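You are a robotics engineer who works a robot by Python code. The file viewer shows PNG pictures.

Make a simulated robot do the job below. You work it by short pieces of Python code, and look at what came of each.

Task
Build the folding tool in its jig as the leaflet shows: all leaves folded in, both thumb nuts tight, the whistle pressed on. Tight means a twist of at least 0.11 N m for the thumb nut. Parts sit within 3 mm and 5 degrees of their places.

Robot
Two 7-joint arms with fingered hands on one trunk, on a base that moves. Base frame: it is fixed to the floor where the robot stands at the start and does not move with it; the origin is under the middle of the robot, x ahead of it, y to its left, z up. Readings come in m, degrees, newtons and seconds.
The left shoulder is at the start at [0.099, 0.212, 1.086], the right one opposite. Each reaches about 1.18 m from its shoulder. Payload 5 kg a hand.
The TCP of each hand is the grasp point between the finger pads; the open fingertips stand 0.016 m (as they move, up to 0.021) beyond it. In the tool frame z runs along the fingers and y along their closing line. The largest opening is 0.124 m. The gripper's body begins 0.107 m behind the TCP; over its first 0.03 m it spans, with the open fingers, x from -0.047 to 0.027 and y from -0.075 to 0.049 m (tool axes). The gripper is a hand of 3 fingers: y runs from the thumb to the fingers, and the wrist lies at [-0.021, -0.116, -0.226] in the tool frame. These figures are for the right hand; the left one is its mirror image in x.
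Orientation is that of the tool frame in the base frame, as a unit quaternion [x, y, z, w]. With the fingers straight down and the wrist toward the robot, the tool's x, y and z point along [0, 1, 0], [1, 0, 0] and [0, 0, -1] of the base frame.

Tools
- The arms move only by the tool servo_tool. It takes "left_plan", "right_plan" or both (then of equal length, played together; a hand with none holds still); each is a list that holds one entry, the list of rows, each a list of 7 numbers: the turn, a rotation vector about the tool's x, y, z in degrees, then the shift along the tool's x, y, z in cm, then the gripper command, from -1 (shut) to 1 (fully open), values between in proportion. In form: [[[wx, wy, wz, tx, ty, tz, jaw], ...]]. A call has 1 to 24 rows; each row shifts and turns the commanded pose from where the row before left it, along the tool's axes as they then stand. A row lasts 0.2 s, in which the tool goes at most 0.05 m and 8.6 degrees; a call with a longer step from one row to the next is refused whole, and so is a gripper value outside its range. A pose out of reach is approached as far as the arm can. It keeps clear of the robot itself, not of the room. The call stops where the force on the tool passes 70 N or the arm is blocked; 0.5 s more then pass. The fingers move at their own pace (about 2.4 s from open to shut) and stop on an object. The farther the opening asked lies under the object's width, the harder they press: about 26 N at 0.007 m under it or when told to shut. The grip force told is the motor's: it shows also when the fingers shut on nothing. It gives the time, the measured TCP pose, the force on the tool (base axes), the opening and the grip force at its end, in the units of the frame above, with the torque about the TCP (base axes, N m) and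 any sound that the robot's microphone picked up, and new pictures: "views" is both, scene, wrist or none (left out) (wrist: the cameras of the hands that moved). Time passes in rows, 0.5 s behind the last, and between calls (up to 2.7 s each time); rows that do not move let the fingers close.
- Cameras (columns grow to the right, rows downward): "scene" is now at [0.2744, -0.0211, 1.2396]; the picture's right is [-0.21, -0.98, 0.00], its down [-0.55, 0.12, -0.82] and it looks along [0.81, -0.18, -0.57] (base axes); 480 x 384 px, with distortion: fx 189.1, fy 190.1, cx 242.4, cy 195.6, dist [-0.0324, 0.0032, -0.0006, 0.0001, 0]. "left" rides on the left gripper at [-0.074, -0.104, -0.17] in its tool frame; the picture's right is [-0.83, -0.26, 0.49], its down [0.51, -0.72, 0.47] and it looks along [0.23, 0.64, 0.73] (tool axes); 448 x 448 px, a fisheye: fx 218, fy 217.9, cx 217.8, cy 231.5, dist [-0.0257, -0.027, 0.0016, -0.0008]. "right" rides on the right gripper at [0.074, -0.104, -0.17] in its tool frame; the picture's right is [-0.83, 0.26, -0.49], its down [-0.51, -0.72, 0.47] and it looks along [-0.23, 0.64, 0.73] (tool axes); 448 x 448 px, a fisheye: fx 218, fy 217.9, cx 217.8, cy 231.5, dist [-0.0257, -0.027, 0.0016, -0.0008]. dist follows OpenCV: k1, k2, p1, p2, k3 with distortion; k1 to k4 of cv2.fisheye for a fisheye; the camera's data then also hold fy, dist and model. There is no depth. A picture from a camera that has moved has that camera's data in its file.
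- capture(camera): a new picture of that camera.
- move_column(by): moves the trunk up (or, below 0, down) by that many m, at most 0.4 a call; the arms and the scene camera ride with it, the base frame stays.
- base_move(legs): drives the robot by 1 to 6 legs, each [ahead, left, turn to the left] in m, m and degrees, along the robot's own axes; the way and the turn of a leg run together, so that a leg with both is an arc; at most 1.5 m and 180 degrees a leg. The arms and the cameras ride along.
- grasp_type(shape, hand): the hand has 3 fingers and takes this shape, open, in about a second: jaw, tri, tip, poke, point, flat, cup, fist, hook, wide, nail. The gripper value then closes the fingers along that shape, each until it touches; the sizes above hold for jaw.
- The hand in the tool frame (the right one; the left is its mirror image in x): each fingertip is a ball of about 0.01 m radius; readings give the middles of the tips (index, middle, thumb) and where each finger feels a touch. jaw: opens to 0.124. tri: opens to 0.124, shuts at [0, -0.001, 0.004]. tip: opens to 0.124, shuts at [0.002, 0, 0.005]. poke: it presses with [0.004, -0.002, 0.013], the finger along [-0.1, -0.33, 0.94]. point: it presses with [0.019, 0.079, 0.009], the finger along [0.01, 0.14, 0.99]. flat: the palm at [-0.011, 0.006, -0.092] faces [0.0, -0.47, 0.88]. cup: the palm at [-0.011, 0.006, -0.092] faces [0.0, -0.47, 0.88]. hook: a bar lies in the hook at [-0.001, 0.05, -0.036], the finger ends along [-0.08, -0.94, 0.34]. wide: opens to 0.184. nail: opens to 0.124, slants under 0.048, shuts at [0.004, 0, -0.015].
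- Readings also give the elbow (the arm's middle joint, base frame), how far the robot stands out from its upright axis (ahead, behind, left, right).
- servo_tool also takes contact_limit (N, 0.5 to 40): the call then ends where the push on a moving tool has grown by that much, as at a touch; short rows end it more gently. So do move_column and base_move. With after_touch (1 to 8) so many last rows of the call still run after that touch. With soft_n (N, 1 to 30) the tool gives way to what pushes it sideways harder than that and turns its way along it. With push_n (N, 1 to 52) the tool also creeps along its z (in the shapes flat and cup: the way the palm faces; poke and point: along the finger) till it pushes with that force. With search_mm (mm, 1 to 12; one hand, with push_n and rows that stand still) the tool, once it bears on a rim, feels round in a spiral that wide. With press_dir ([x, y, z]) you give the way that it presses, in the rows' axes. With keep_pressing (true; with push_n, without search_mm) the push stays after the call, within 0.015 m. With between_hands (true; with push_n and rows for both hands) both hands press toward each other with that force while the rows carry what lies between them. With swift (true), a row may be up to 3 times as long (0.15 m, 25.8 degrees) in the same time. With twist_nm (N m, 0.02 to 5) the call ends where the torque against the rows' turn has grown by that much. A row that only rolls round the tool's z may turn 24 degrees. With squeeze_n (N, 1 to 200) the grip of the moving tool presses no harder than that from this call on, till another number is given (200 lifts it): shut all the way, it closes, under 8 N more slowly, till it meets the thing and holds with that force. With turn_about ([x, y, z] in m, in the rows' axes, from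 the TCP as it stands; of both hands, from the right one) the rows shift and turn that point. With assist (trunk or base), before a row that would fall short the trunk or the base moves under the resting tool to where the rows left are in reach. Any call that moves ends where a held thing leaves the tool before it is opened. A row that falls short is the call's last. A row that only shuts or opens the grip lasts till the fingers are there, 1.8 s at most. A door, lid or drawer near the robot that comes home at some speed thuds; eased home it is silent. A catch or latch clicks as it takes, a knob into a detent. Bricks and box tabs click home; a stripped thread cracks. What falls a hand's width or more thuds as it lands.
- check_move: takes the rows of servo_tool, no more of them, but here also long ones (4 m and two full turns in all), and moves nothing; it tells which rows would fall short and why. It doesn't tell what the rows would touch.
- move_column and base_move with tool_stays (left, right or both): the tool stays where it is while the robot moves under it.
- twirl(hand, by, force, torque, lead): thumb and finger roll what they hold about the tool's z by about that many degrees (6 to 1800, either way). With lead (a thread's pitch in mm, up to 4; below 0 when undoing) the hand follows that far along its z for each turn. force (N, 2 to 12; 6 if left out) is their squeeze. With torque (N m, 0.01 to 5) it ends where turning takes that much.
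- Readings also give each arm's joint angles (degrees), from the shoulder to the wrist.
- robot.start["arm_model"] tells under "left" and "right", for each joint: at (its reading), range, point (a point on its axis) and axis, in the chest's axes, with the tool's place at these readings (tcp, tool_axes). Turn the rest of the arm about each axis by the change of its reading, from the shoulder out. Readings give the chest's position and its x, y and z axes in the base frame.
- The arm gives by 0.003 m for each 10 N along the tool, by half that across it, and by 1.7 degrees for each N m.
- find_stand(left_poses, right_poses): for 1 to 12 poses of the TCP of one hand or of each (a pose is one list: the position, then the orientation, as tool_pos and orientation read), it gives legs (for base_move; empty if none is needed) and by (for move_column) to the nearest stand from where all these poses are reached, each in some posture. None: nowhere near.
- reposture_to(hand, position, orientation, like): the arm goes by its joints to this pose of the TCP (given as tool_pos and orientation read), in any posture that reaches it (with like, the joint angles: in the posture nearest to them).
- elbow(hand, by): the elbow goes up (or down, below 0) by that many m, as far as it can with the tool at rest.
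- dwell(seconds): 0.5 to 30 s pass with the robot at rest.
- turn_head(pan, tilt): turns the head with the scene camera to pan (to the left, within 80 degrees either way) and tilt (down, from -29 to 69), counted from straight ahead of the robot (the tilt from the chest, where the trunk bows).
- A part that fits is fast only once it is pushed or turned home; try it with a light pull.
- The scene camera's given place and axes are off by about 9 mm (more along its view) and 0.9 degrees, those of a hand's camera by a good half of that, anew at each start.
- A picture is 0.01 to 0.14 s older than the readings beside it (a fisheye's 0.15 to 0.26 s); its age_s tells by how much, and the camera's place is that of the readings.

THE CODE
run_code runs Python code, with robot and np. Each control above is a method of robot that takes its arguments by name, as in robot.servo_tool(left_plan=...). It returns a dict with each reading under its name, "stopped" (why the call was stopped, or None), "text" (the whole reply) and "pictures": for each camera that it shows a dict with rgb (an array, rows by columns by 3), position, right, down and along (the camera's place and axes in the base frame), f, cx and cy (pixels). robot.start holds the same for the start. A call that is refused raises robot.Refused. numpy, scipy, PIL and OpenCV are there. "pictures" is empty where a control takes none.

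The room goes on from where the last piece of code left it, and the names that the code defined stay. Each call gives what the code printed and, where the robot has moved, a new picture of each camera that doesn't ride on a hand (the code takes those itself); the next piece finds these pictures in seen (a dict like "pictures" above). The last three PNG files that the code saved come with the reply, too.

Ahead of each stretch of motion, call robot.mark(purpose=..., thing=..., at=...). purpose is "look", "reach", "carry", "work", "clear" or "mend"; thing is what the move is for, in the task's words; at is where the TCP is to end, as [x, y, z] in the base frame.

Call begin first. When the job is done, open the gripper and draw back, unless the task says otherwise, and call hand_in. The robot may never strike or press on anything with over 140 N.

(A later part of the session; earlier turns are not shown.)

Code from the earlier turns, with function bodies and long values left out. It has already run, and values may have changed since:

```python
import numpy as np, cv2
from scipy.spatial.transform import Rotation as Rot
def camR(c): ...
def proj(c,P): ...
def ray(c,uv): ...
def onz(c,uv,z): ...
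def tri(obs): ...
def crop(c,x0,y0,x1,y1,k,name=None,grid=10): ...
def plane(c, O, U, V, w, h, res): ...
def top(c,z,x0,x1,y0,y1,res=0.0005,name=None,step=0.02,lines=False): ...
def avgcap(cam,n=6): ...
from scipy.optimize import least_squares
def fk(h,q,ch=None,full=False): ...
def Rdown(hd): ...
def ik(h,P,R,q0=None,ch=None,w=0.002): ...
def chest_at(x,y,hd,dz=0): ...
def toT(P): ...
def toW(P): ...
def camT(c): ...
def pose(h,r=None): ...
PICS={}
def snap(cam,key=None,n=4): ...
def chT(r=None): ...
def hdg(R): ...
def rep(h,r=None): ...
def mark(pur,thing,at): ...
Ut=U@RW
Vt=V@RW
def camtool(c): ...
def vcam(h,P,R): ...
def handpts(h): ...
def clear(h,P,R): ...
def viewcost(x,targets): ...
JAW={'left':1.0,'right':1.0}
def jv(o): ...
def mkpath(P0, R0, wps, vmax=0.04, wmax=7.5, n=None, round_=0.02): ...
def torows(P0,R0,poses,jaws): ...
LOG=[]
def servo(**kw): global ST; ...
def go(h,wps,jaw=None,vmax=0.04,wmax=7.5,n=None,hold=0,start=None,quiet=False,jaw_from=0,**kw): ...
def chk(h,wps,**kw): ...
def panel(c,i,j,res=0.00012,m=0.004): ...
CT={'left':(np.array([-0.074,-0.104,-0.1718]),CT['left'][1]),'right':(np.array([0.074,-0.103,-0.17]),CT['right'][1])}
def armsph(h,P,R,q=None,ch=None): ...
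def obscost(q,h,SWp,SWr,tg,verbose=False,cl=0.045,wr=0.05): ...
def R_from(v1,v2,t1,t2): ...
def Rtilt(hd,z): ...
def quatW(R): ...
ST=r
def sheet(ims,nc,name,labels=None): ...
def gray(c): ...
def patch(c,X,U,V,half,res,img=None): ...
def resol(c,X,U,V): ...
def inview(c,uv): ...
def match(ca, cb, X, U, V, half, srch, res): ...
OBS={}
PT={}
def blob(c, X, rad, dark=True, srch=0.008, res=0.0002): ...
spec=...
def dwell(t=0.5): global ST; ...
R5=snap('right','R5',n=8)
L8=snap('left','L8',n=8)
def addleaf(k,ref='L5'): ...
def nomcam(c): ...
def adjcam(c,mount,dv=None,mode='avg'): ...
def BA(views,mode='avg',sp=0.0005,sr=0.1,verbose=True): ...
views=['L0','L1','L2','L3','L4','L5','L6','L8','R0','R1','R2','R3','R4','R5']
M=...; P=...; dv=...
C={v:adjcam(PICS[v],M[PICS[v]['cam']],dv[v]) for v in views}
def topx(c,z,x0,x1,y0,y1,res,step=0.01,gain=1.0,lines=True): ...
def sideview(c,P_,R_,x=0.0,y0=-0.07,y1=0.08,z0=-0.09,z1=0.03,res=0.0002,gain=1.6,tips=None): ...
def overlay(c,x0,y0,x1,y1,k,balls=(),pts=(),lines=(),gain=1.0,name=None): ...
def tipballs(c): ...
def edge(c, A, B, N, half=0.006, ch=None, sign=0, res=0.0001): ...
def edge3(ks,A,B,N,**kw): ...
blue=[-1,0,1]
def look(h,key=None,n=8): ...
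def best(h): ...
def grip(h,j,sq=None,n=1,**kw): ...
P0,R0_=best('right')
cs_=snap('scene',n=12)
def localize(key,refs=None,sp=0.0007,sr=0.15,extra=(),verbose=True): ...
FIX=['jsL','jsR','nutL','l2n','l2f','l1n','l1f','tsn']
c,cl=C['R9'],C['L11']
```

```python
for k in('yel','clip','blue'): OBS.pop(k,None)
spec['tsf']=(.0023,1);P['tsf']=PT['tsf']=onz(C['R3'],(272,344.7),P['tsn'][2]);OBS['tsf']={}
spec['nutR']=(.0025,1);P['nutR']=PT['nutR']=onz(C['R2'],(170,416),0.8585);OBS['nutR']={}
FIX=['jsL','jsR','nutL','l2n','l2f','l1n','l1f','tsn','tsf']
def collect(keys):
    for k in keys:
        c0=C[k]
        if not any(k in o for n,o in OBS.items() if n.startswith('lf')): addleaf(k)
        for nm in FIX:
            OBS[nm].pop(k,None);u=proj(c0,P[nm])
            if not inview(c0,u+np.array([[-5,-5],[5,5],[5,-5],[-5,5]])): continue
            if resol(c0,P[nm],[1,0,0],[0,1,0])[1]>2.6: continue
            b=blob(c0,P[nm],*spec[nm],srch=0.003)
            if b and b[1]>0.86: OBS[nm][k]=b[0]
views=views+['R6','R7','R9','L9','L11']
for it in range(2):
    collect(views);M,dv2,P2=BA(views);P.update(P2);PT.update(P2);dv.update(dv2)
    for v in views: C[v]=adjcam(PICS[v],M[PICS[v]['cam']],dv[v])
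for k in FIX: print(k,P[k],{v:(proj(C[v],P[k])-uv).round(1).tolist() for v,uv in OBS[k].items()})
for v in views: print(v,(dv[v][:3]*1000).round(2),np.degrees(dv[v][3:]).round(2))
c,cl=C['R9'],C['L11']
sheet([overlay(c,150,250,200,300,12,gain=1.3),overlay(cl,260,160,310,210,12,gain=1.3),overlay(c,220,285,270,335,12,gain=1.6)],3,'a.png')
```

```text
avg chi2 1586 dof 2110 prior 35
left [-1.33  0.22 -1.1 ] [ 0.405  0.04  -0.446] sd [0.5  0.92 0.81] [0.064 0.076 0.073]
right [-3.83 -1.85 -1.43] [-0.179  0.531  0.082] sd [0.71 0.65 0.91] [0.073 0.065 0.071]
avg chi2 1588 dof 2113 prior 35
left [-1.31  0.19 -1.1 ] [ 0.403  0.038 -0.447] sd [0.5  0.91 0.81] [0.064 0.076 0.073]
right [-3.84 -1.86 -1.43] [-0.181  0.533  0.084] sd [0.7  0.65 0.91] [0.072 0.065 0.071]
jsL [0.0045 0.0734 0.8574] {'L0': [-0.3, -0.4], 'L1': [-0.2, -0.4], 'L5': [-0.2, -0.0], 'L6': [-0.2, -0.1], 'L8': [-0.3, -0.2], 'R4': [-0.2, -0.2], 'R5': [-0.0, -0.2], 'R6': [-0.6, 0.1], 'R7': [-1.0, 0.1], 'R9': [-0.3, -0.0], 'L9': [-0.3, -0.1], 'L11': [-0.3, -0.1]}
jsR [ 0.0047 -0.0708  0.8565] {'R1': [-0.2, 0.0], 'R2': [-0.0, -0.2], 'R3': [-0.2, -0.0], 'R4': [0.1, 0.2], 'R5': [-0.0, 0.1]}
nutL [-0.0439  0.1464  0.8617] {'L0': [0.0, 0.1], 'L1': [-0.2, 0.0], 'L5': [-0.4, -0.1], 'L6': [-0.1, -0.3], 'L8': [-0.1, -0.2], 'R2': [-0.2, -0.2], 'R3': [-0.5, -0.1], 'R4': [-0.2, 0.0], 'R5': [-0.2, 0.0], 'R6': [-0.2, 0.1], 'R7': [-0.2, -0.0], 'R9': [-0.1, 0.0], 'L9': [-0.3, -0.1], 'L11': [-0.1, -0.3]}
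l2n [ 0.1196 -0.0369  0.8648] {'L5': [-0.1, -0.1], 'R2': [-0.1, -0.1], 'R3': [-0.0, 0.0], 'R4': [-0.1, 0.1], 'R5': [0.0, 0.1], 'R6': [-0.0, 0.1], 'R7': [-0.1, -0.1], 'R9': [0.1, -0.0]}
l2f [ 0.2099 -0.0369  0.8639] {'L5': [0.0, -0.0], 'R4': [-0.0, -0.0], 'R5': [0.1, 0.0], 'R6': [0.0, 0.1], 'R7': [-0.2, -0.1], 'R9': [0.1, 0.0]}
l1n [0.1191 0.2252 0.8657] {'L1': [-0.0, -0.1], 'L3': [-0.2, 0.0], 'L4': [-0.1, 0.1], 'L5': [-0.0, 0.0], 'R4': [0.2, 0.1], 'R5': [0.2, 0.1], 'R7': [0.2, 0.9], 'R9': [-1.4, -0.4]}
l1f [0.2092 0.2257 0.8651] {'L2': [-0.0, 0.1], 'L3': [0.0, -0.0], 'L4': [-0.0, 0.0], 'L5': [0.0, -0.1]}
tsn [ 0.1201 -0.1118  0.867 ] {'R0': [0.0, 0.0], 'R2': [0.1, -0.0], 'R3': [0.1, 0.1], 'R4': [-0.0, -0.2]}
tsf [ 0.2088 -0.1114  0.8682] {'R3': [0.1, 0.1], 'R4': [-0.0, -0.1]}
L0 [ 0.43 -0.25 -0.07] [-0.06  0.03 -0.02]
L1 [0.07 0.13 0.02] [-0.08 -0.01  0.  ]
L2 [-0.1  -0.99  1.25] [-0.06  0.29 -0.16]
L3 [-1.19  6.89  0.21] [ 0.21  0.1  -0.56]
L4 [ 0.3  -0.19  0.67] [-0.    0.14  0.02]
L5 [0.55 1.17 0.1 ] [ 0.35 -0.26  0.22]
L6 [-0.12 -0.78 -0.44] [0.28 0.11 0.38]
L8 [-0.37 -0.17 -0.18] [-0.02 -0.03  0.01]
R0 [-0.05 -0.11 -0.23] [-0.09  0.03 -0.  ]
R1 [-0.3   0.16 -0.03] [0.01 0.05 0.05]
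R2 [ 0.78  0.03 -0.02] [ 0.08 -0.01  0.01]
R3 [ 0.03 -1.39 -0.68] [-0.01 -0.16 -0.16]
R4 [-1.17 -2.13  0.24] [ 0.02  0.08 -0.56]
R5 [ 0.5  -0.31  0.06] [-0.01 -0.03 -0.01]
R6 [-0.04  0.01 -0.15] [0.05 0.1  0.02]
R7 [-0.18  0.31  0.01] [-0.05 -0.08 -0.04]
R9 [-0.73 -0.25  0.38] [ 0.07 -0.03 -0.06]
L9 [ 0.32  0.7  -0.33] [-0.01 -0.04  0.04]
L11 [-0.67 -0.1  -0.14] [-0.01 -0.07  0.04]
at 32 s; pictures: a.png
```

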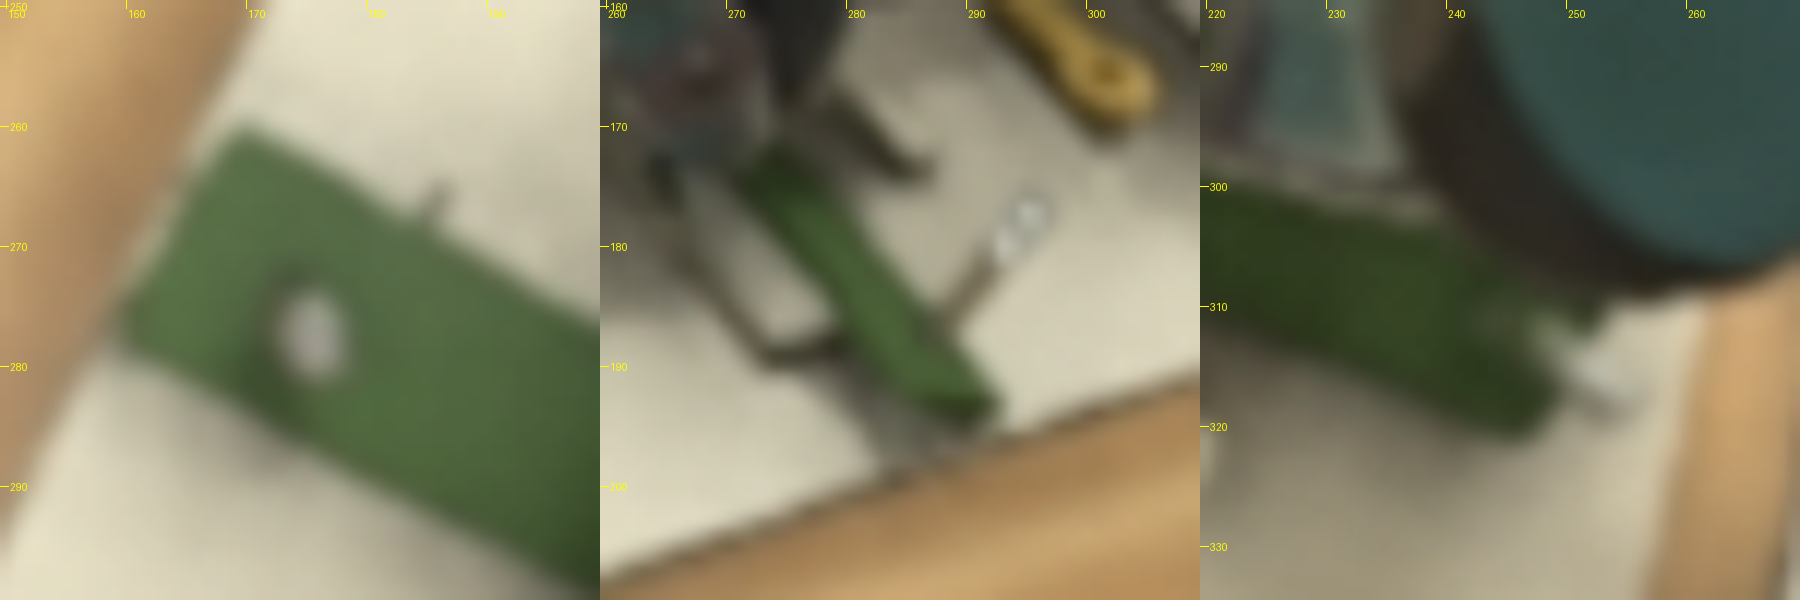

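```python
for k in('R8','L10'): localize(k)
tipn,e=tri([(c,(175.6,277.6)),(cl,(295.3,177.3))]);print('tip',tipn,e)
print('base',tri([(c,(173,275)),(cl,(286.3,189))]))
print('cornerL',tri([(c,(169.5,259.5)),(cl,(286,193))]))
print('cornerR',tri([(c,(158.5,277)),(cl,(293,193))]))
print('far tip',onz(c,(253.5,316.5),tipn[2]))
print('old',tri([(C['R5'],(176.8,259.3)),(C['L5'],(358.2,272)),(C['R3'],(200.6,205.5)),(C['L6'],(285.3,177.5))]),tri([(C['R5'],(168.7,267.7)),(C['L5'],(353,279)),(C['R3'],(193.3,214.7)),(C['L6'],(282.7,188))]))
def scalelines(B,R,L=0.112,Wd=0.022,T=0.004,pin=0.026):
    # B: middle of top face; R columns: long, wide, up
    q=np.array([[1,1],[1,-1],[-1,-1],[-1,1],[1,1]])*[L/2,Wd/2]
    f=lambda a:B+np.array(a)@R.T
    sub=lambda A:np.vstack([np.linspace(A[i],A[i+1],10) for i in range(len(A)-1)])
    return [sub(f(np.c_[q,np.zeros(5)])),sub(f(np.c_[q,-T*np.ones(5)]))]+[f([[x,0,0],[x,0,pin]]) for x in(-0.045,0.045)]
Rs=Rot.from_euler('x',31,degrees=True).as_matrix();B=tipn-Rs@[-0.045,0,0.0255]
sheet([overlay(c,150,240,270,335,8,lines=scalelines(B,Rs),gain=1.3),overlay(cl,240,140,320,210,10,lines=scalelines(B,Rs),gain=1.3),overlay(adjcam(R5,M['right']),185,215,285,335,6,tipballs(R5),gain=2),overlay(adjcam(L8,M['left']),160,215,260,335,6,tipballs(L8),gain=2)],2,'a.png')
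```

```text
R8 leaf pts 22 rms 0.14 {'jsL': [-0.6, 0.1], 'nutL': [0.2, -0.1], 'l2n': [0.2, -0.1], 'l2f': [0.0, -0.1], 'l1n': [-1.1, 0.0]} d [-0.25  0.27 -0.14] [-0.01 -0.04 -0.  ] tcp [0.1535 0.0744 0.8722]
L10 leaf pts 90 rms 0.08 {'jsL': [-0.2, -0.2], 'nutL': [-0.1, -0.2], 'l2n': [0.1, 0.2], 'l1f': [0.0, -0.0], 'tsn': [-0.0, 0.1], 'tsf': [0.4, -0.1]} d [ 0.38  0.84 -0.3 ] [-0.03 -0.04  0.  ] tcp [-0.0022  0.2324  0.9124]
tip [0.1096 0.0507 0.8859] [array([ 0.4, -0. ]), array([0.1, 0.1])]
base (array([0.1104, 0.063 , 0.8625]), [array([ 0.4, -0. ]), array([0.2, 0.2])])
cornerL (array([0.0992, 0.073 , 0.8682]), [array([-0.2,  0. ]), array([-0.1, -0.1])])
cornerR (array([0.0994, 0.0549, 0.8597]), [array([ 1.4, -0. ]), array([0.6, 0.5])])
far tip [0.1982 0.0511 0.8859]
old (array([0.1087, 0.0756, 0.8939]), [array([-0.3,  0.8]), array([-0. ,  0.3]), array([ 0.4, -0.6]), array([0. , 0.2])]) (array([0.1089, 0.0757, 0.8702]), [array([0.6, 0.2]), array([0.5, 0.2]), array([ 0.3, -0.3]), array([-0. ,  0.5])])
at 32 s; pictures: a.png
```

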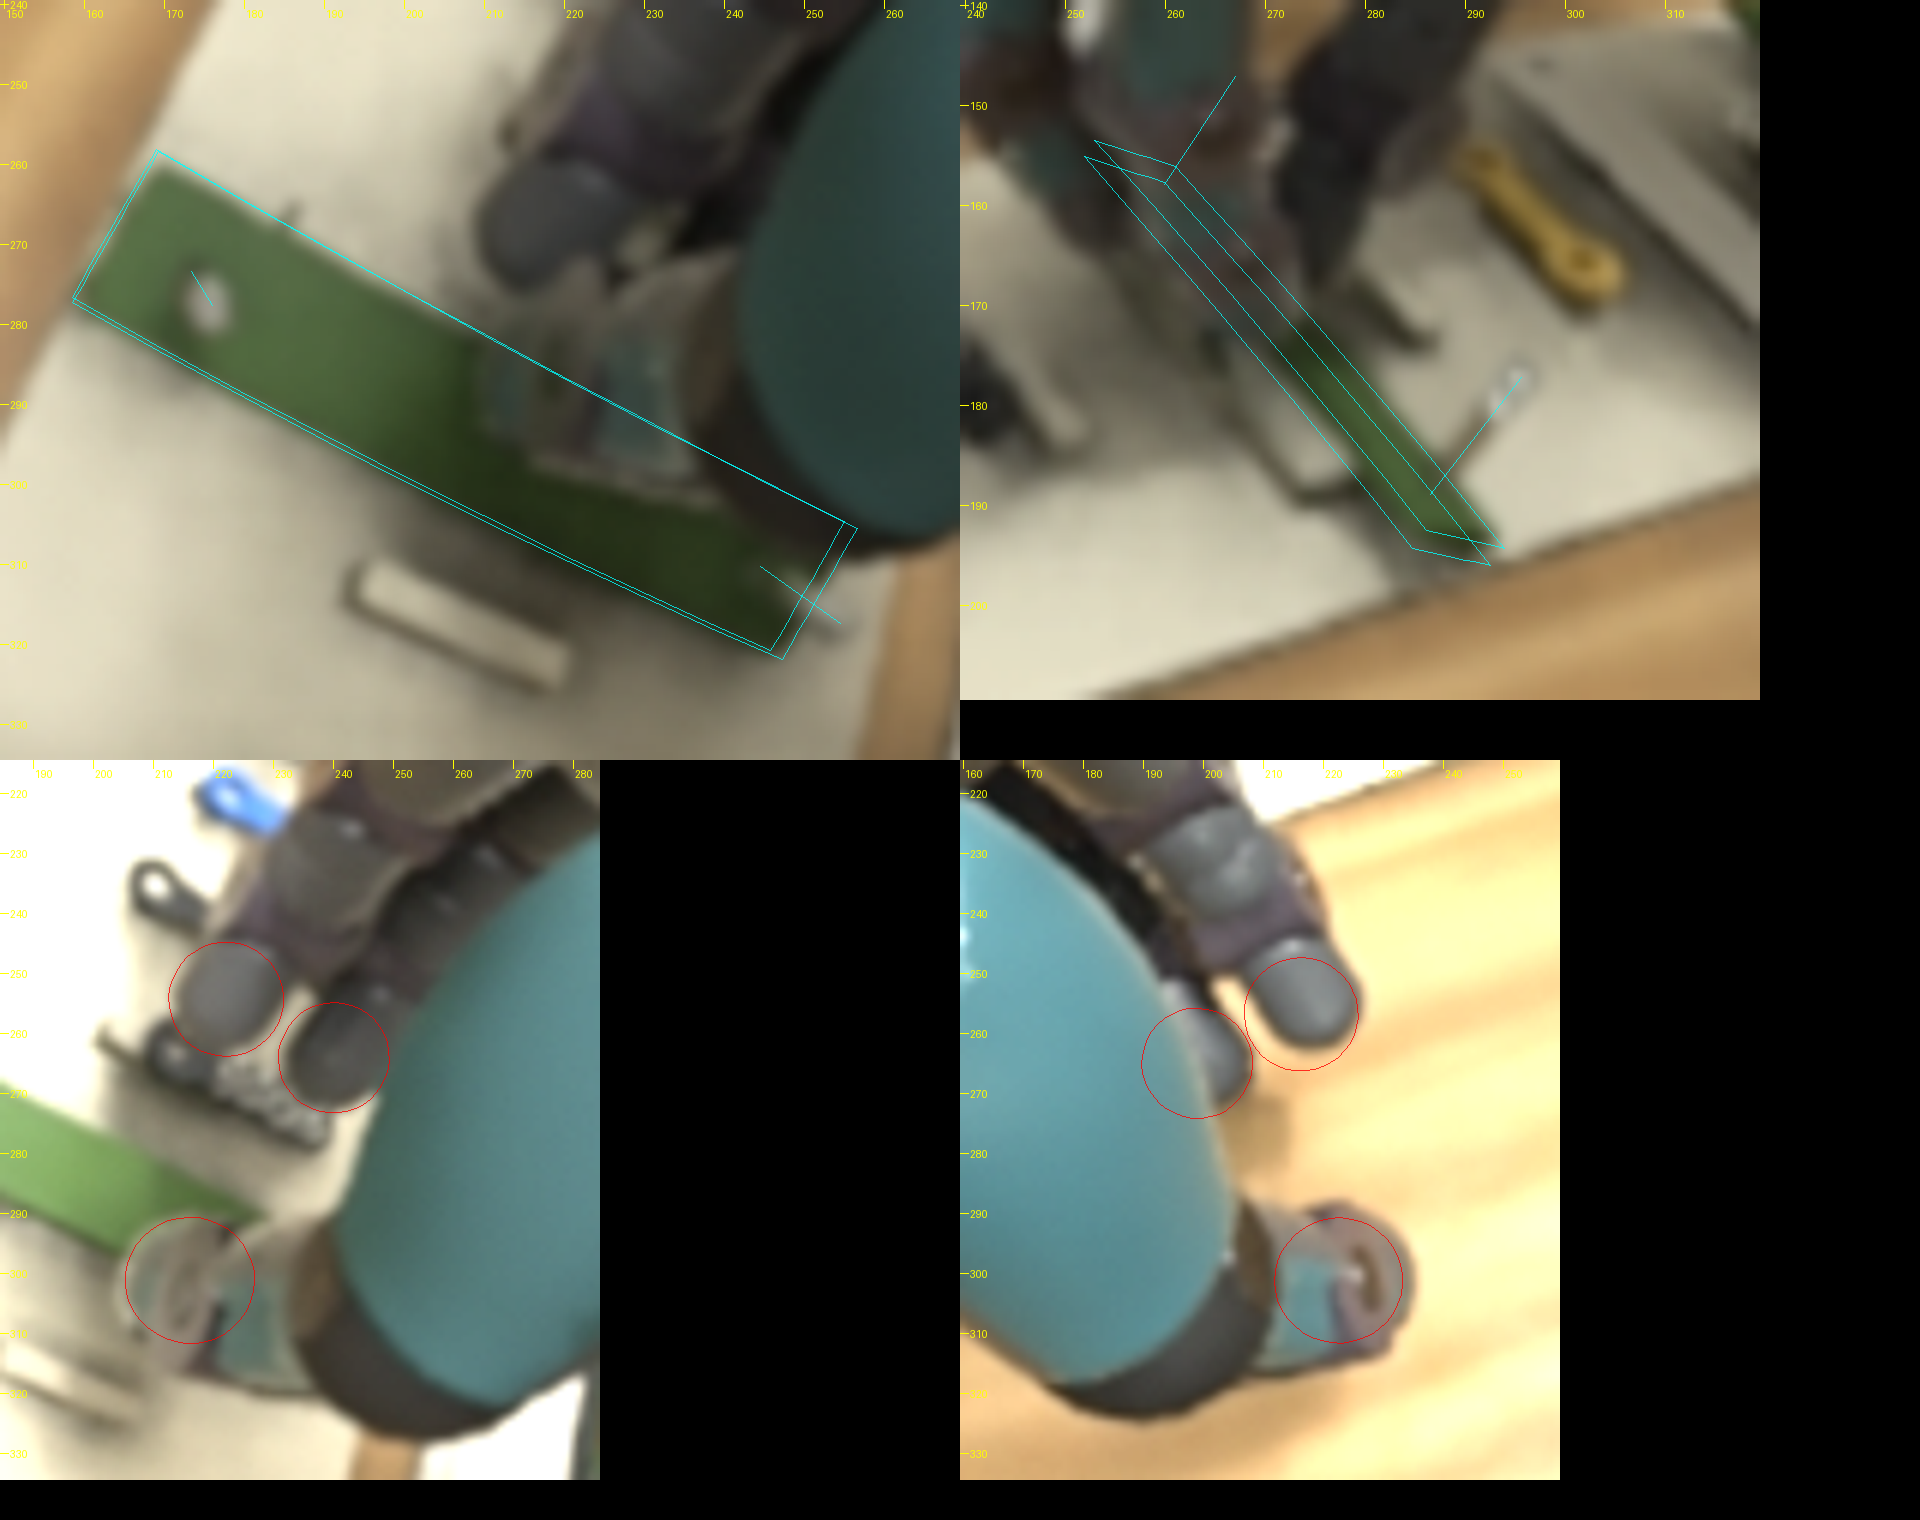

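```python
def shape(h,sh):
    global ST
    ST=robot.grasp_type(shape=sh,hand=h);JAW[h]=1.0;print(sh,ST[h+'_opening'],ST[h+'_fingertips']);return ST
ax=np.array([0,-0.49,0.872]);ax/=np.linalg.norm(ax)
Rg=Rtilt(0,-ax);G=np.array([0.1097,0.0505,0.886])-0.007*ax;Pg=G-Rg@[0.002,0,0.005]
mark('mend','green scale with the two pins',Pg)
P0,R0_=best('right')
r=go('right',[(P0+[-0.005,-0.005,0.02],Rdown(82)),(Pg+0.045*ax,Rg)],start=(P0,R0_))
shape('right','tip')
r=go('right',[(Pg+0.024*ax,Rg)],jaw=jv(0.018),start=best('right'),vmax=0.004,hold=3);dwell();rep('right');print(ST['right_fingertips'])
look('right','R10');look('left','L12');c=localize('R10');cl=localize('L12')
crop(c,0,0,448,448,2,'a.png',grid=50)
pl=[[G-0.019*ax,G+0.007*ax]]
sheet([overlay(c,170,230,270,330,8,tipballs(c),lines=pl,gain=1.6),overlay(cl,250,110,350,210,8,tipballs(c),lines=pl,gain=1.6)],2,'b.png')
```

```text
right t 35.6 P [0.1086 0.027  0.9219] hd -0.4 z [ 0.001  0.492 -0.87 ] F [-0.4  0.2 -0.3] M [-0.046  0.036  0.   ] open 0.0001 g 12.4 q [84.6, 37.1, -63.2, 109.7, 42.6, -63.7, 77.1] stop None
   err mm [-1.1 -0.7 -0.6] deg [ 0.16  0.21 -0.44] rows 15
tip 0.1117 [[0.0012, 0.0679, 0.0048], [-0.0124, -0.0051, -0.056], [0.0006, -0.0624, 0.0052]]
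right t 39.2 P [0.1104 0.0396 0.9044] hd -0.3 z [ 0.002  0.496 -0.869] F [-0.1 -0.5 -0.4] M [0.032 0.002 0.03 ] open 0.018 g 0.0 q [83.7, 36.0, -64.3, 108.5, 40.8, -62.2, 77.7] stop None
   err mm [0.7 1.6 0.2] deg [ 0.37  0.03 -0.26] rows 11
right t 39.7 P [0.1105 0.0396 0.9044] hd -0.3 z [ 0.002  0.496 -0.869] F [-0.8 -0.3 -0.1] M [ 0.022 -0.002  0.01 ] open 0.0182 g 0.1 q [83.7, 36.1, -64.3, 108.5, 40.8, -62.2, 77.7] stop None
[[0.0012, 0.0193, 0.0056], [-0.0134, -0.0049, -0.0572], [-0.0006, -0.0198, 0.0034]]
R10 leaf pts 82 rms 0.09 {'jsL': [-0.5, -0.3], 'jsR': [0.2, -0.4], 'nutL': [-0.4, -0.0], 'l1n': [0.0, 0.0], 'l1f': [0.2, 0.1]} d [ 1.34  0.08 -0.51] [0.03 0.1  0.03] tcp [0.1106 0.0392 0.9036]
L12 leaf pts 92 rms 0.08 {'jsL': [-0.2, -0.1], 'nutL': [-0.1, -0.1], 'l1f': [0.1, -0.1], 'tsn': [0.1, 0.1]} d [-0.17  0.27 -0.7 ] [-0.02 -0.03  0.01] tcp [-0.0021  0.2324  0.9124]
at 40 s; pictures: scene, a.png, b.png
```

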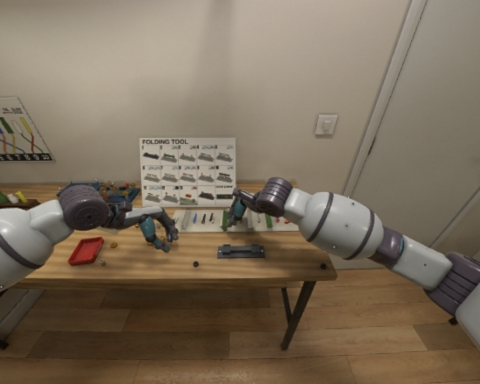

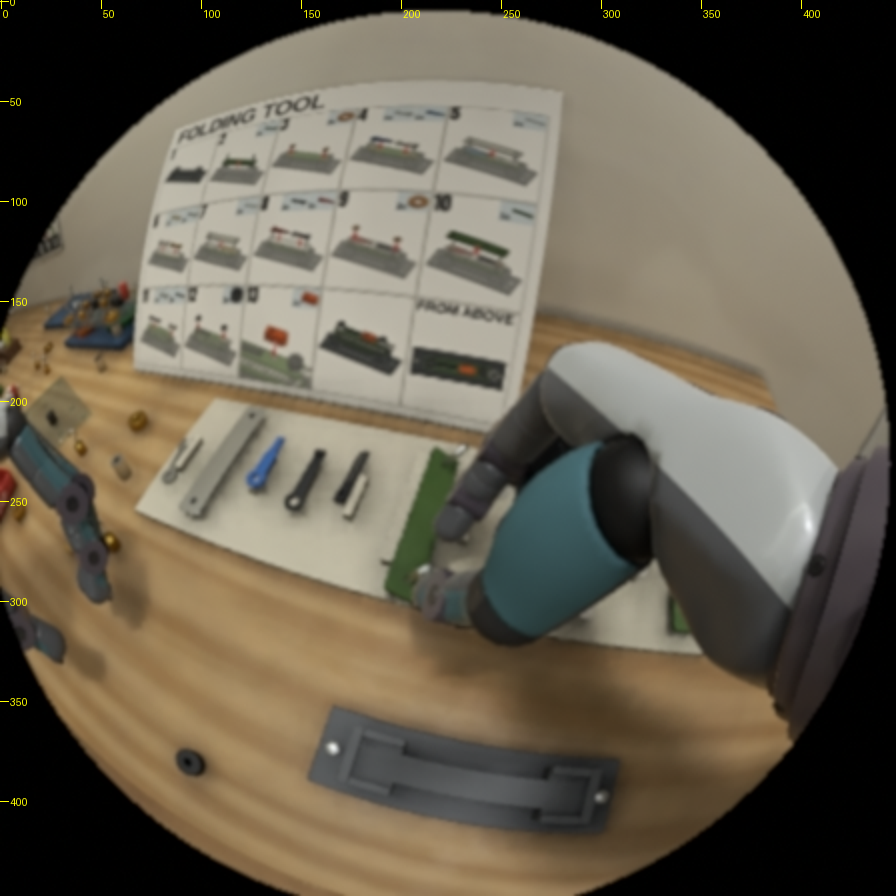

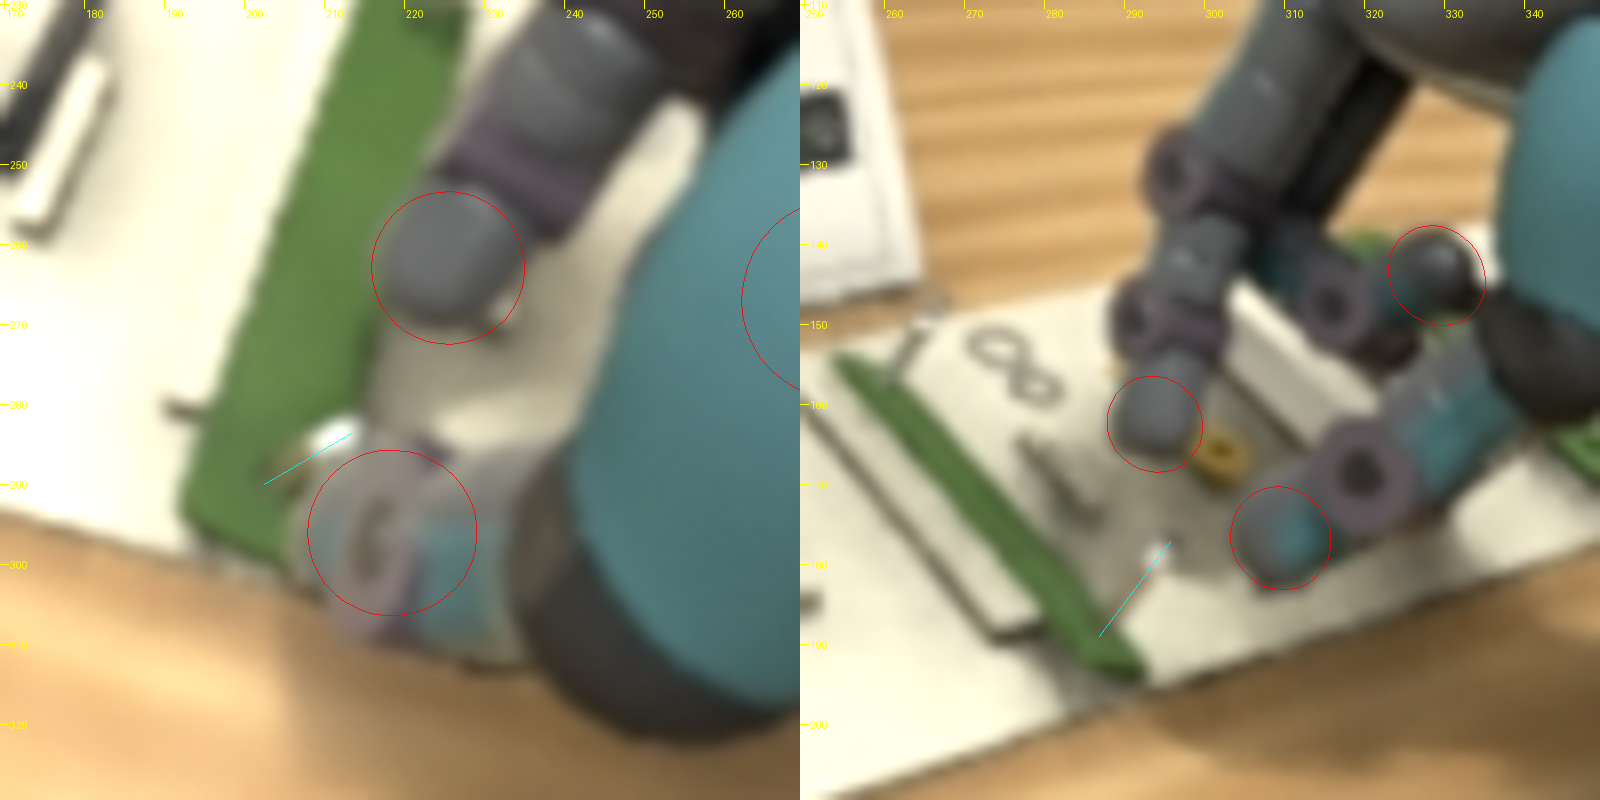

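```python
tipn,e=tri([(C['R9'],(175.6,277.6)),(C['L11'],(295.3,177.3)),(c,(212.6,283.2)),(cl,(295.3,177.5))]);print(tipn,e)
print('index',c['Rt'].T@(tri([(c,(225.3,261.6)),(cl,(293.8,161.8))])[0]-c['tcp']))
G=tipn-0.0075*ax;Pg=G-Rg@[0.0005,0,0.0047];print(Pg, c['Rt'].T@(G-c['tcp']))
r=go('right',[(Pg,Rg)],start=(c['tcp'],c['Rt']),vmax=0.006,contact_limit=3);dwell()
look('right','R11');look('left','L13');c=localize('R11');cl=localize('L13');print('pin in tool',c['Rt'].T@(G-c['tcp']),ST['right_fingertips'])
pl=[[G-0.019*ax,G+0.007*ax]]
sheet([overlay(c,170,230,270,330,8,tipballs(c),lines=pl,gain=1.6),overlay(cl,250,110,350,210,8,tipballs(c),lines=pl,gain=1.6)],2,'b.png')
```

```text
[0.1097 0.0511 0.8858] [array([ 0.6, -0.2]), array([-0.1,  0.2]), array([0.2, 0.4]), array([ 0.2, -0.1])]
index [0.0023 0.0197 0.0044]
[0.1097 0.052  0.8831] [ 0.0015 -0.0008  0.0289]
right t 41.5 P [0.1082 0.0535 0.884 ] hd 0.2 z [-0.001  0.485 -0.874] F [ 0.  -0.6 -0.1] M [-0.009 -0.004 -0.02 ] open 0.0182 g 0.0 q [82.5, 34.5, -65.1, 107.4, 38.4, -61.7, 77.8] stop None
   err mm [-1.5  1.4  0.9] deg [-0.31 -0.04  0.18] rows 7
R11 leaf pts 81 rms 0.11 {'jsL': [-0.2, -0.1], 'jsR': [-0.5, -0.5], 'nutL': [-0.2, 0.3], 'l1n': [-0.0, -0.2], 'l1f': [0.3, 0.1]} d [ 1.13  0.27 -0.15] [ 0.2  -0.12 -0.19] tcp [0.1092 0.0527 0.8835]
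L13 leaf pts 92 rms 0.08 {'jsL': [-0.2, -0.2], 'nutL': [-0.1, -0.2], 'l1f': [0.1, -0.0], 'tsn': [0.0, 0.1], 'tsf': [0.4, 0.1]} d [-0.25  0.32 -0.5 ] [-0.03 -0.01 -0.01] tcp [-0.0022  0.2324  0.9126]
pin in tool [-0.0002  0.0005  0.0047] [[0.0012, 0.0193, 0.0056], [-0.0134, -0.0049, -0.0572], [-0.0006, -0.0198, 0.0034]]
at 42 s; pictures: scene, b.png
```

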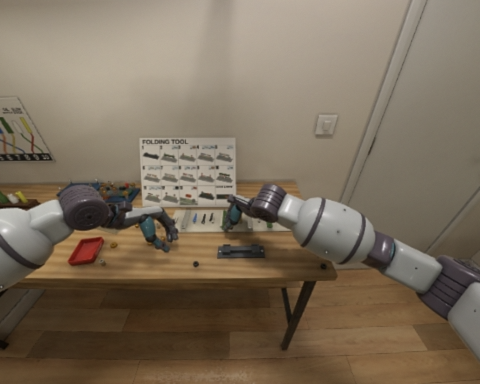

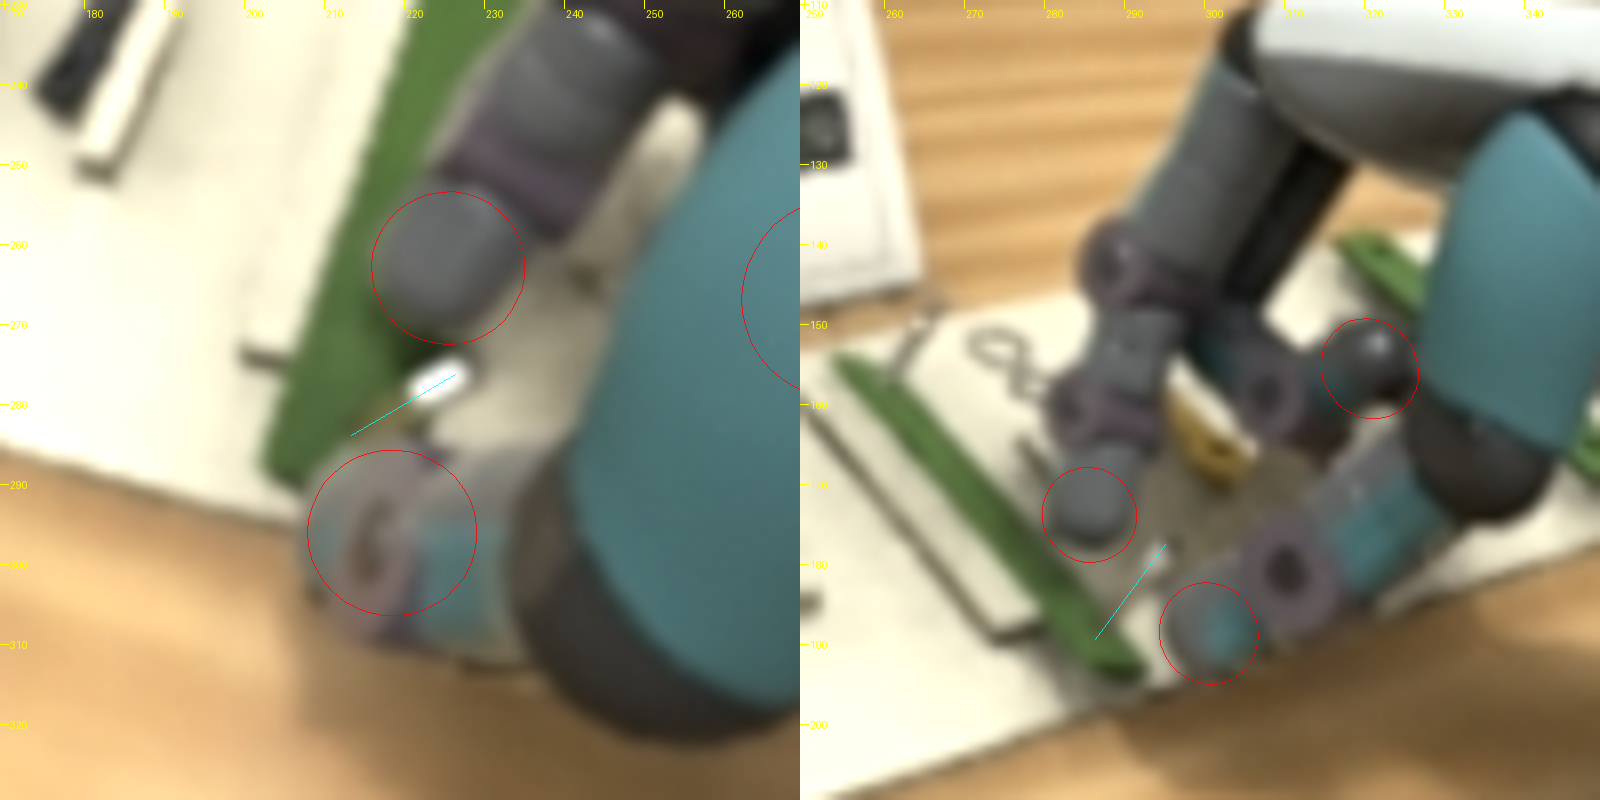

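```python
JAW['right']=-1
r=servo(right_plan=[[[0,0,0,-0.09,0,0,jv(0.012)],[0,0,0,0,0,0,-1]]],squeeze_n=6);rep('right');print(r['right_fingertips'],r.get('right_touch'))
dwell();print(ST['right_opening'],ST['right_gripper_force'],ST['right_fingertips'],ST.get('right_touch'))
look('right','R12');look('left','L14');c=localize('R12');cl=localize('L14')
sheet([overlay(c,170,230,270,330,8,tipballs(c),lines=pl,gain=1.6),overlay(cl,240,120,340,220,8,tipballs(c),lines=pl,gain=1.6)],2,'b.png')
```

```text
right t 44.0 P [0.109  0.0505 0.885 ] hd 0.1 z [ 0.002  0.486 -0.874] F [ 0.9 -0.1  2.3] M [ 0.    0.   -0.02] open 0.0001 g 3.1 q [82.5, 34.6, -65.0, 107.4, 38.6, -61.6, 77.7] stop None
[[0.0047, 0.004, 0.005], [-0.0135, -0.0041, -0.0635], [-0.0004, -0.0154, 0.0041]] [[0.0008, -0.0017, 0.0059], None, [-0.0004, -0.0059, 0.0057]]
0.0001 2.8 [[0.0043, 0.0054, 0.0046], [-0.0136, -0.0042, -0.0657], [-0.0004, -0.0154, 0.0041]] [[0.0005, -0.002, 0.0061], None, [0.0002, -0.0062, 0.0049]]
R12 leaf pts 81 rms 0.11 {'jsL': [-0.2, -0.3], 'jsR': [-0.3, -0.4], 'nutL': [-0.4, 0.3], 'l1n': [-0.1, -0.3], 'l1f': [0.2, 0.1]} d [ 1.09  0.97 -0.08] [ 0.15 -0.1  -0.12] tcp [0.1098 0.051  0.8841]
L14 leaf pts 92 rms 0.08 {'jsL': [-0.2, -0.1], 'nutL': [-0.1, -0.1], 'l1f': [0.2, -0.3], 'tsn': [-0.0, 0.1], 'tsf': [0.4, 0.1]} d [-0.17  0.22 -0.57] [-0.02 -0.    0.01] tcp [-0.0023  0.2323  0.9126]
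at 44 s; pictures: scene, b.png
```

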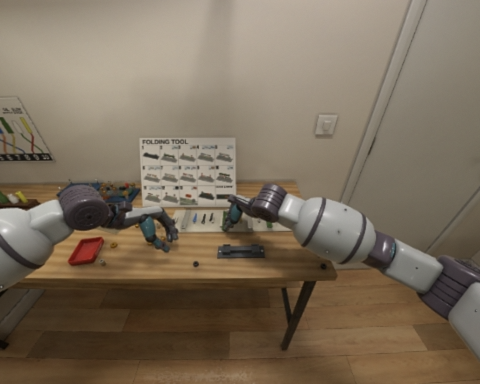

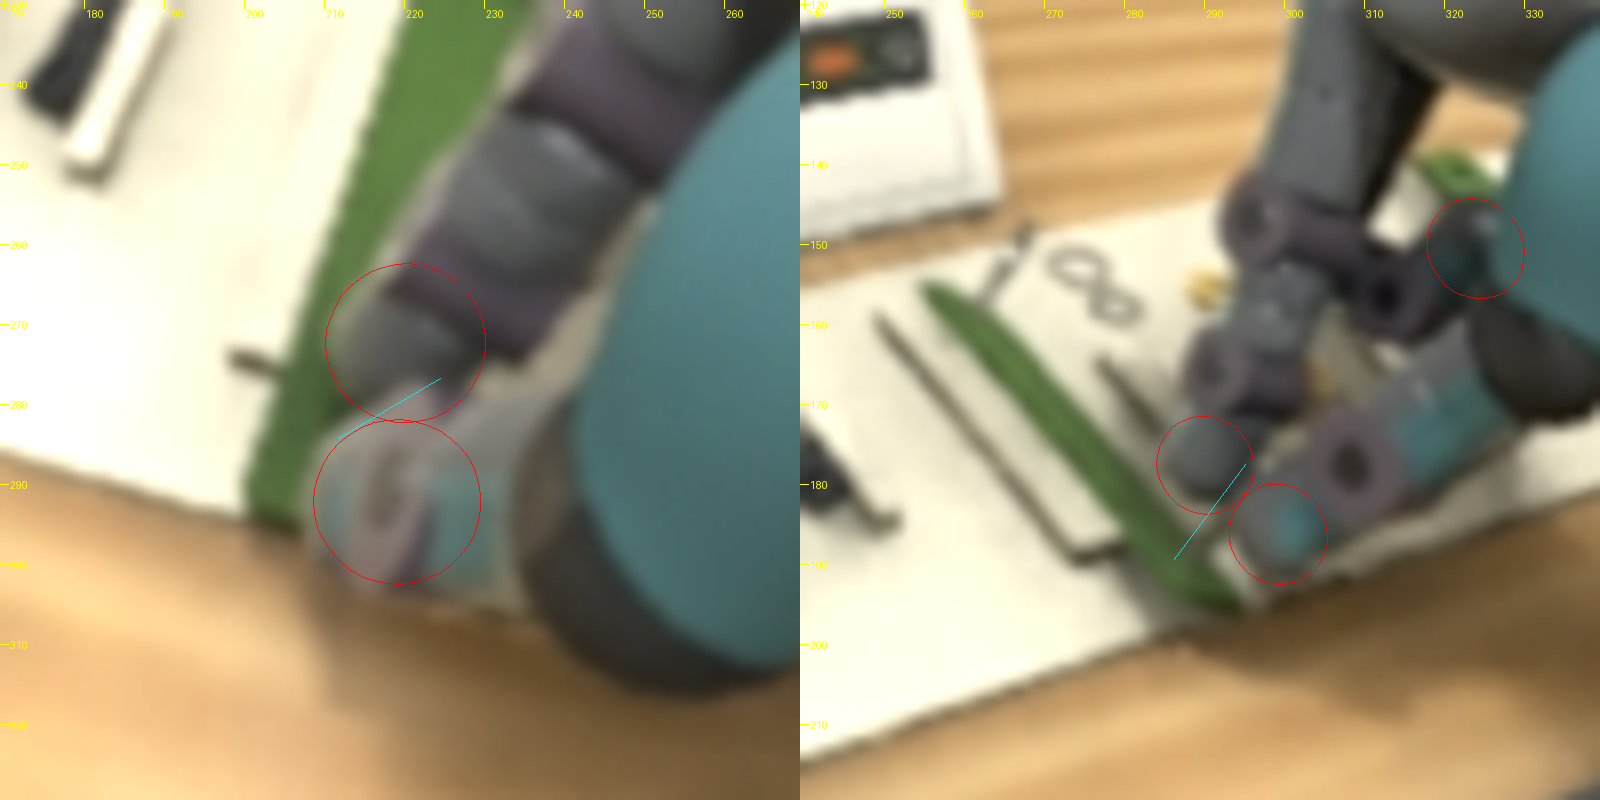

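```python
P0,R0_=c['tcp'],c['Rt'];pin=np.array([0.0003,-0.004,0.005]);G0=P0+R0_@pin
def at(G,R,pt=pin): return (np.array(G)-R@pt,R)
r=go('right',[at(G0+[0,0,0.008],Rg),at(G0+[0,0.004,0.02],Rdown(0))],start=(P0,R0_),vmax=0.005,wmax=5);dwell()
print(ST['right_opening'],ST['right_gripper_force'],ST['right_fingertips'],ST.get('right_touch'))
look('right','R13');look('left','L15');c=localize('R13');cl=localize('L15')
sheet([overlay(c,170,190,290,330,6,tipballs(c),gain=1.6),overlay(cl,230,110,330,215,8,tipballs(c),gain=1.6)],2,'b.png')
```

```text
right t 47.0 P [0.109  0.0565 0.9033] hd 0.1 z [ 0.001  0.002 -1.   ] F [-0.2  0.5  0.6] M [-0.015 -0.017 -0.01 ] open 0.0001 g 5.7 q [95.8, 24.6, -75.3, 103.7, 36.0, -88.5, 72.4] stop None
   err mm [-0.9 -0.9 -1.6] deg [ 0.09 -0.06  0.06] rows 10
0.0001 6.1 [[0.0039, 0.0046, 0.0047], [-0.0129, -0.0042, -0.0578], [0.0, -0.0105, 0.0038]] None
R13 leaf pts 75 rms 0.1 {'jsL': [0.1, 0.1], 'nutL': [0.0, -0.5], 'l1n': [-0.0, -0.2], 'l1f': [-0.0, 0.1], 'tsn': [-0.0, -0.0]} d [ 0.82  0.13 -0.86] [0.11 0.02 0.  ] tcp [0.1097 0.0574 0.9035]
L15 leaf pts 92 rms 0.08 {'jsL': [-0.1, -0.2], 'nutL': [-0.1, -0.1], 'l2n': [0.1, 0.2], 'l1f': [0.1, -0.1], 'tsn': [-0.1, 0.0]} d [-0.19  0.17 -0.66] [-0.01 -0.03  0.01] tcp [-0.0022  0.2323  0.9124]
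at 48 s; pictures: scene, b.png
```

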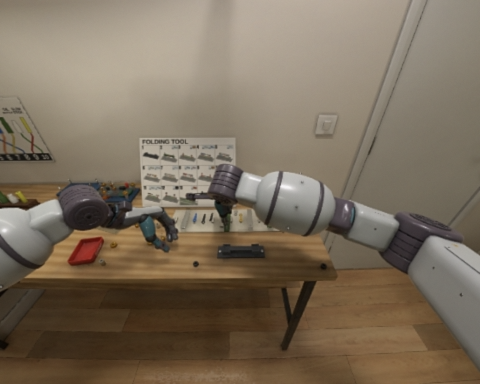

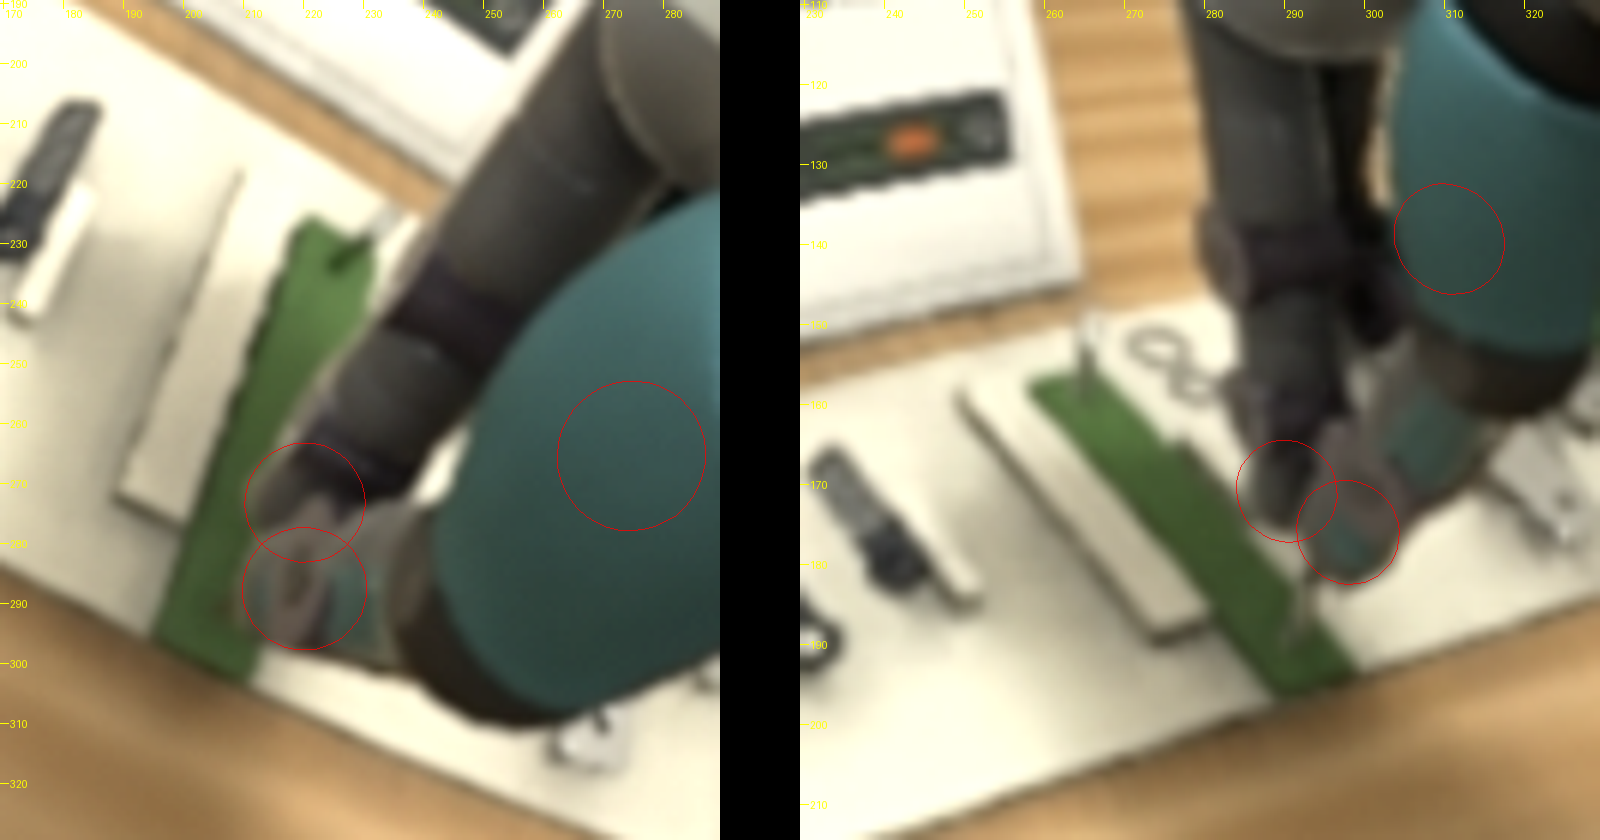

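```python
print('near base',tri([(c,(205.8,290.5)),(cl,(290.5,190))]))
print('far base',tri([(c,(225.6,233.4)),(cl,(265,159.3))]))
print('far tip',tri([(c,(235,225)),(cl,(265.7,149.3))]))
sheet([topx(cc,0.857,0.08,0.23,0.0,0.14,0.0002,gain=1.5,lines=False) for cc in(c,cl)]+[topx(cc,0.863,0.08,0.23,0.0,0.14,0.0002,gain=1.5,lines=False) for cc in(c,cl)],2,'a.png')
edge3(['L3','L4','L5','L6','L8','R2','R3','R5','R9','R13'],[0.0976,0.12,0.852],[0.0976,0.2,0.852],[1,0,0],ch=blue)
edge3(['L3','L4','L5','L6','R2','R10','R13'],[0.229,0.1,0.853],[0.229,0.2,0.853],[1,0,0],ch=blue)
```

```text
near base (array([0.1087, 0.0556, 0.8593]), [array([0. , 0.1]), array([-0.1, -0. ])])
far base (array([0.1975, 0.0543, 0.8603]), [array([-0.1,  0.5]), array([-0.3, -0.3])])
far tip (array([0.1992, 0.0539, 0.8824]), [array([-0. ,  0.2]), array([-0.1, -0.1])])
pos [0.0971 0.16   0.853 ] res [ 0.42 -0.24  0.37  0.37 -0.22 -0.19 -0.21 -0.1  -0.2 ] {'L4': (np.float64(-1.2), 0.3, 4), 'L5': (np.float64(0.0), -0.27, 5), 'L6': (np.float64(-0.2), -0.69, 5), 'L8': (np.float64(-0.2), -0.69, 5), 'R2': (np.float64(0.3), -0.6, 5), 'R3': (np.float64(0.1), -0.43, 6), 'R5': (np.float64(-0.2), -0.09, 7), 'R9': (np.float64(-0.3), -0.1, 7), 'R13': (np.float64(0.1), -0.41, 7)}
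pos [0.2309 0.15   0.8553] res [ 0.03  0.01 -0.08  0.03  0.04 -0.01 -0.03] {'L3': (np.float64(2.4), -0.22, 5), 'L4': (np.float64(2.4), -0.21, 5), 'L5': (np.float64(3.7), -0.73, 4), 'L6': (np.float64(4.7), -1.21, 3), 'R2': (np.float64(4.4), -1.08, 3), 'R10': (np.float64(4.1), -0.93, 4), 'R13': (np.float64(4.3), -1.01, 4)}
at 48 s; pictures: a.png
```

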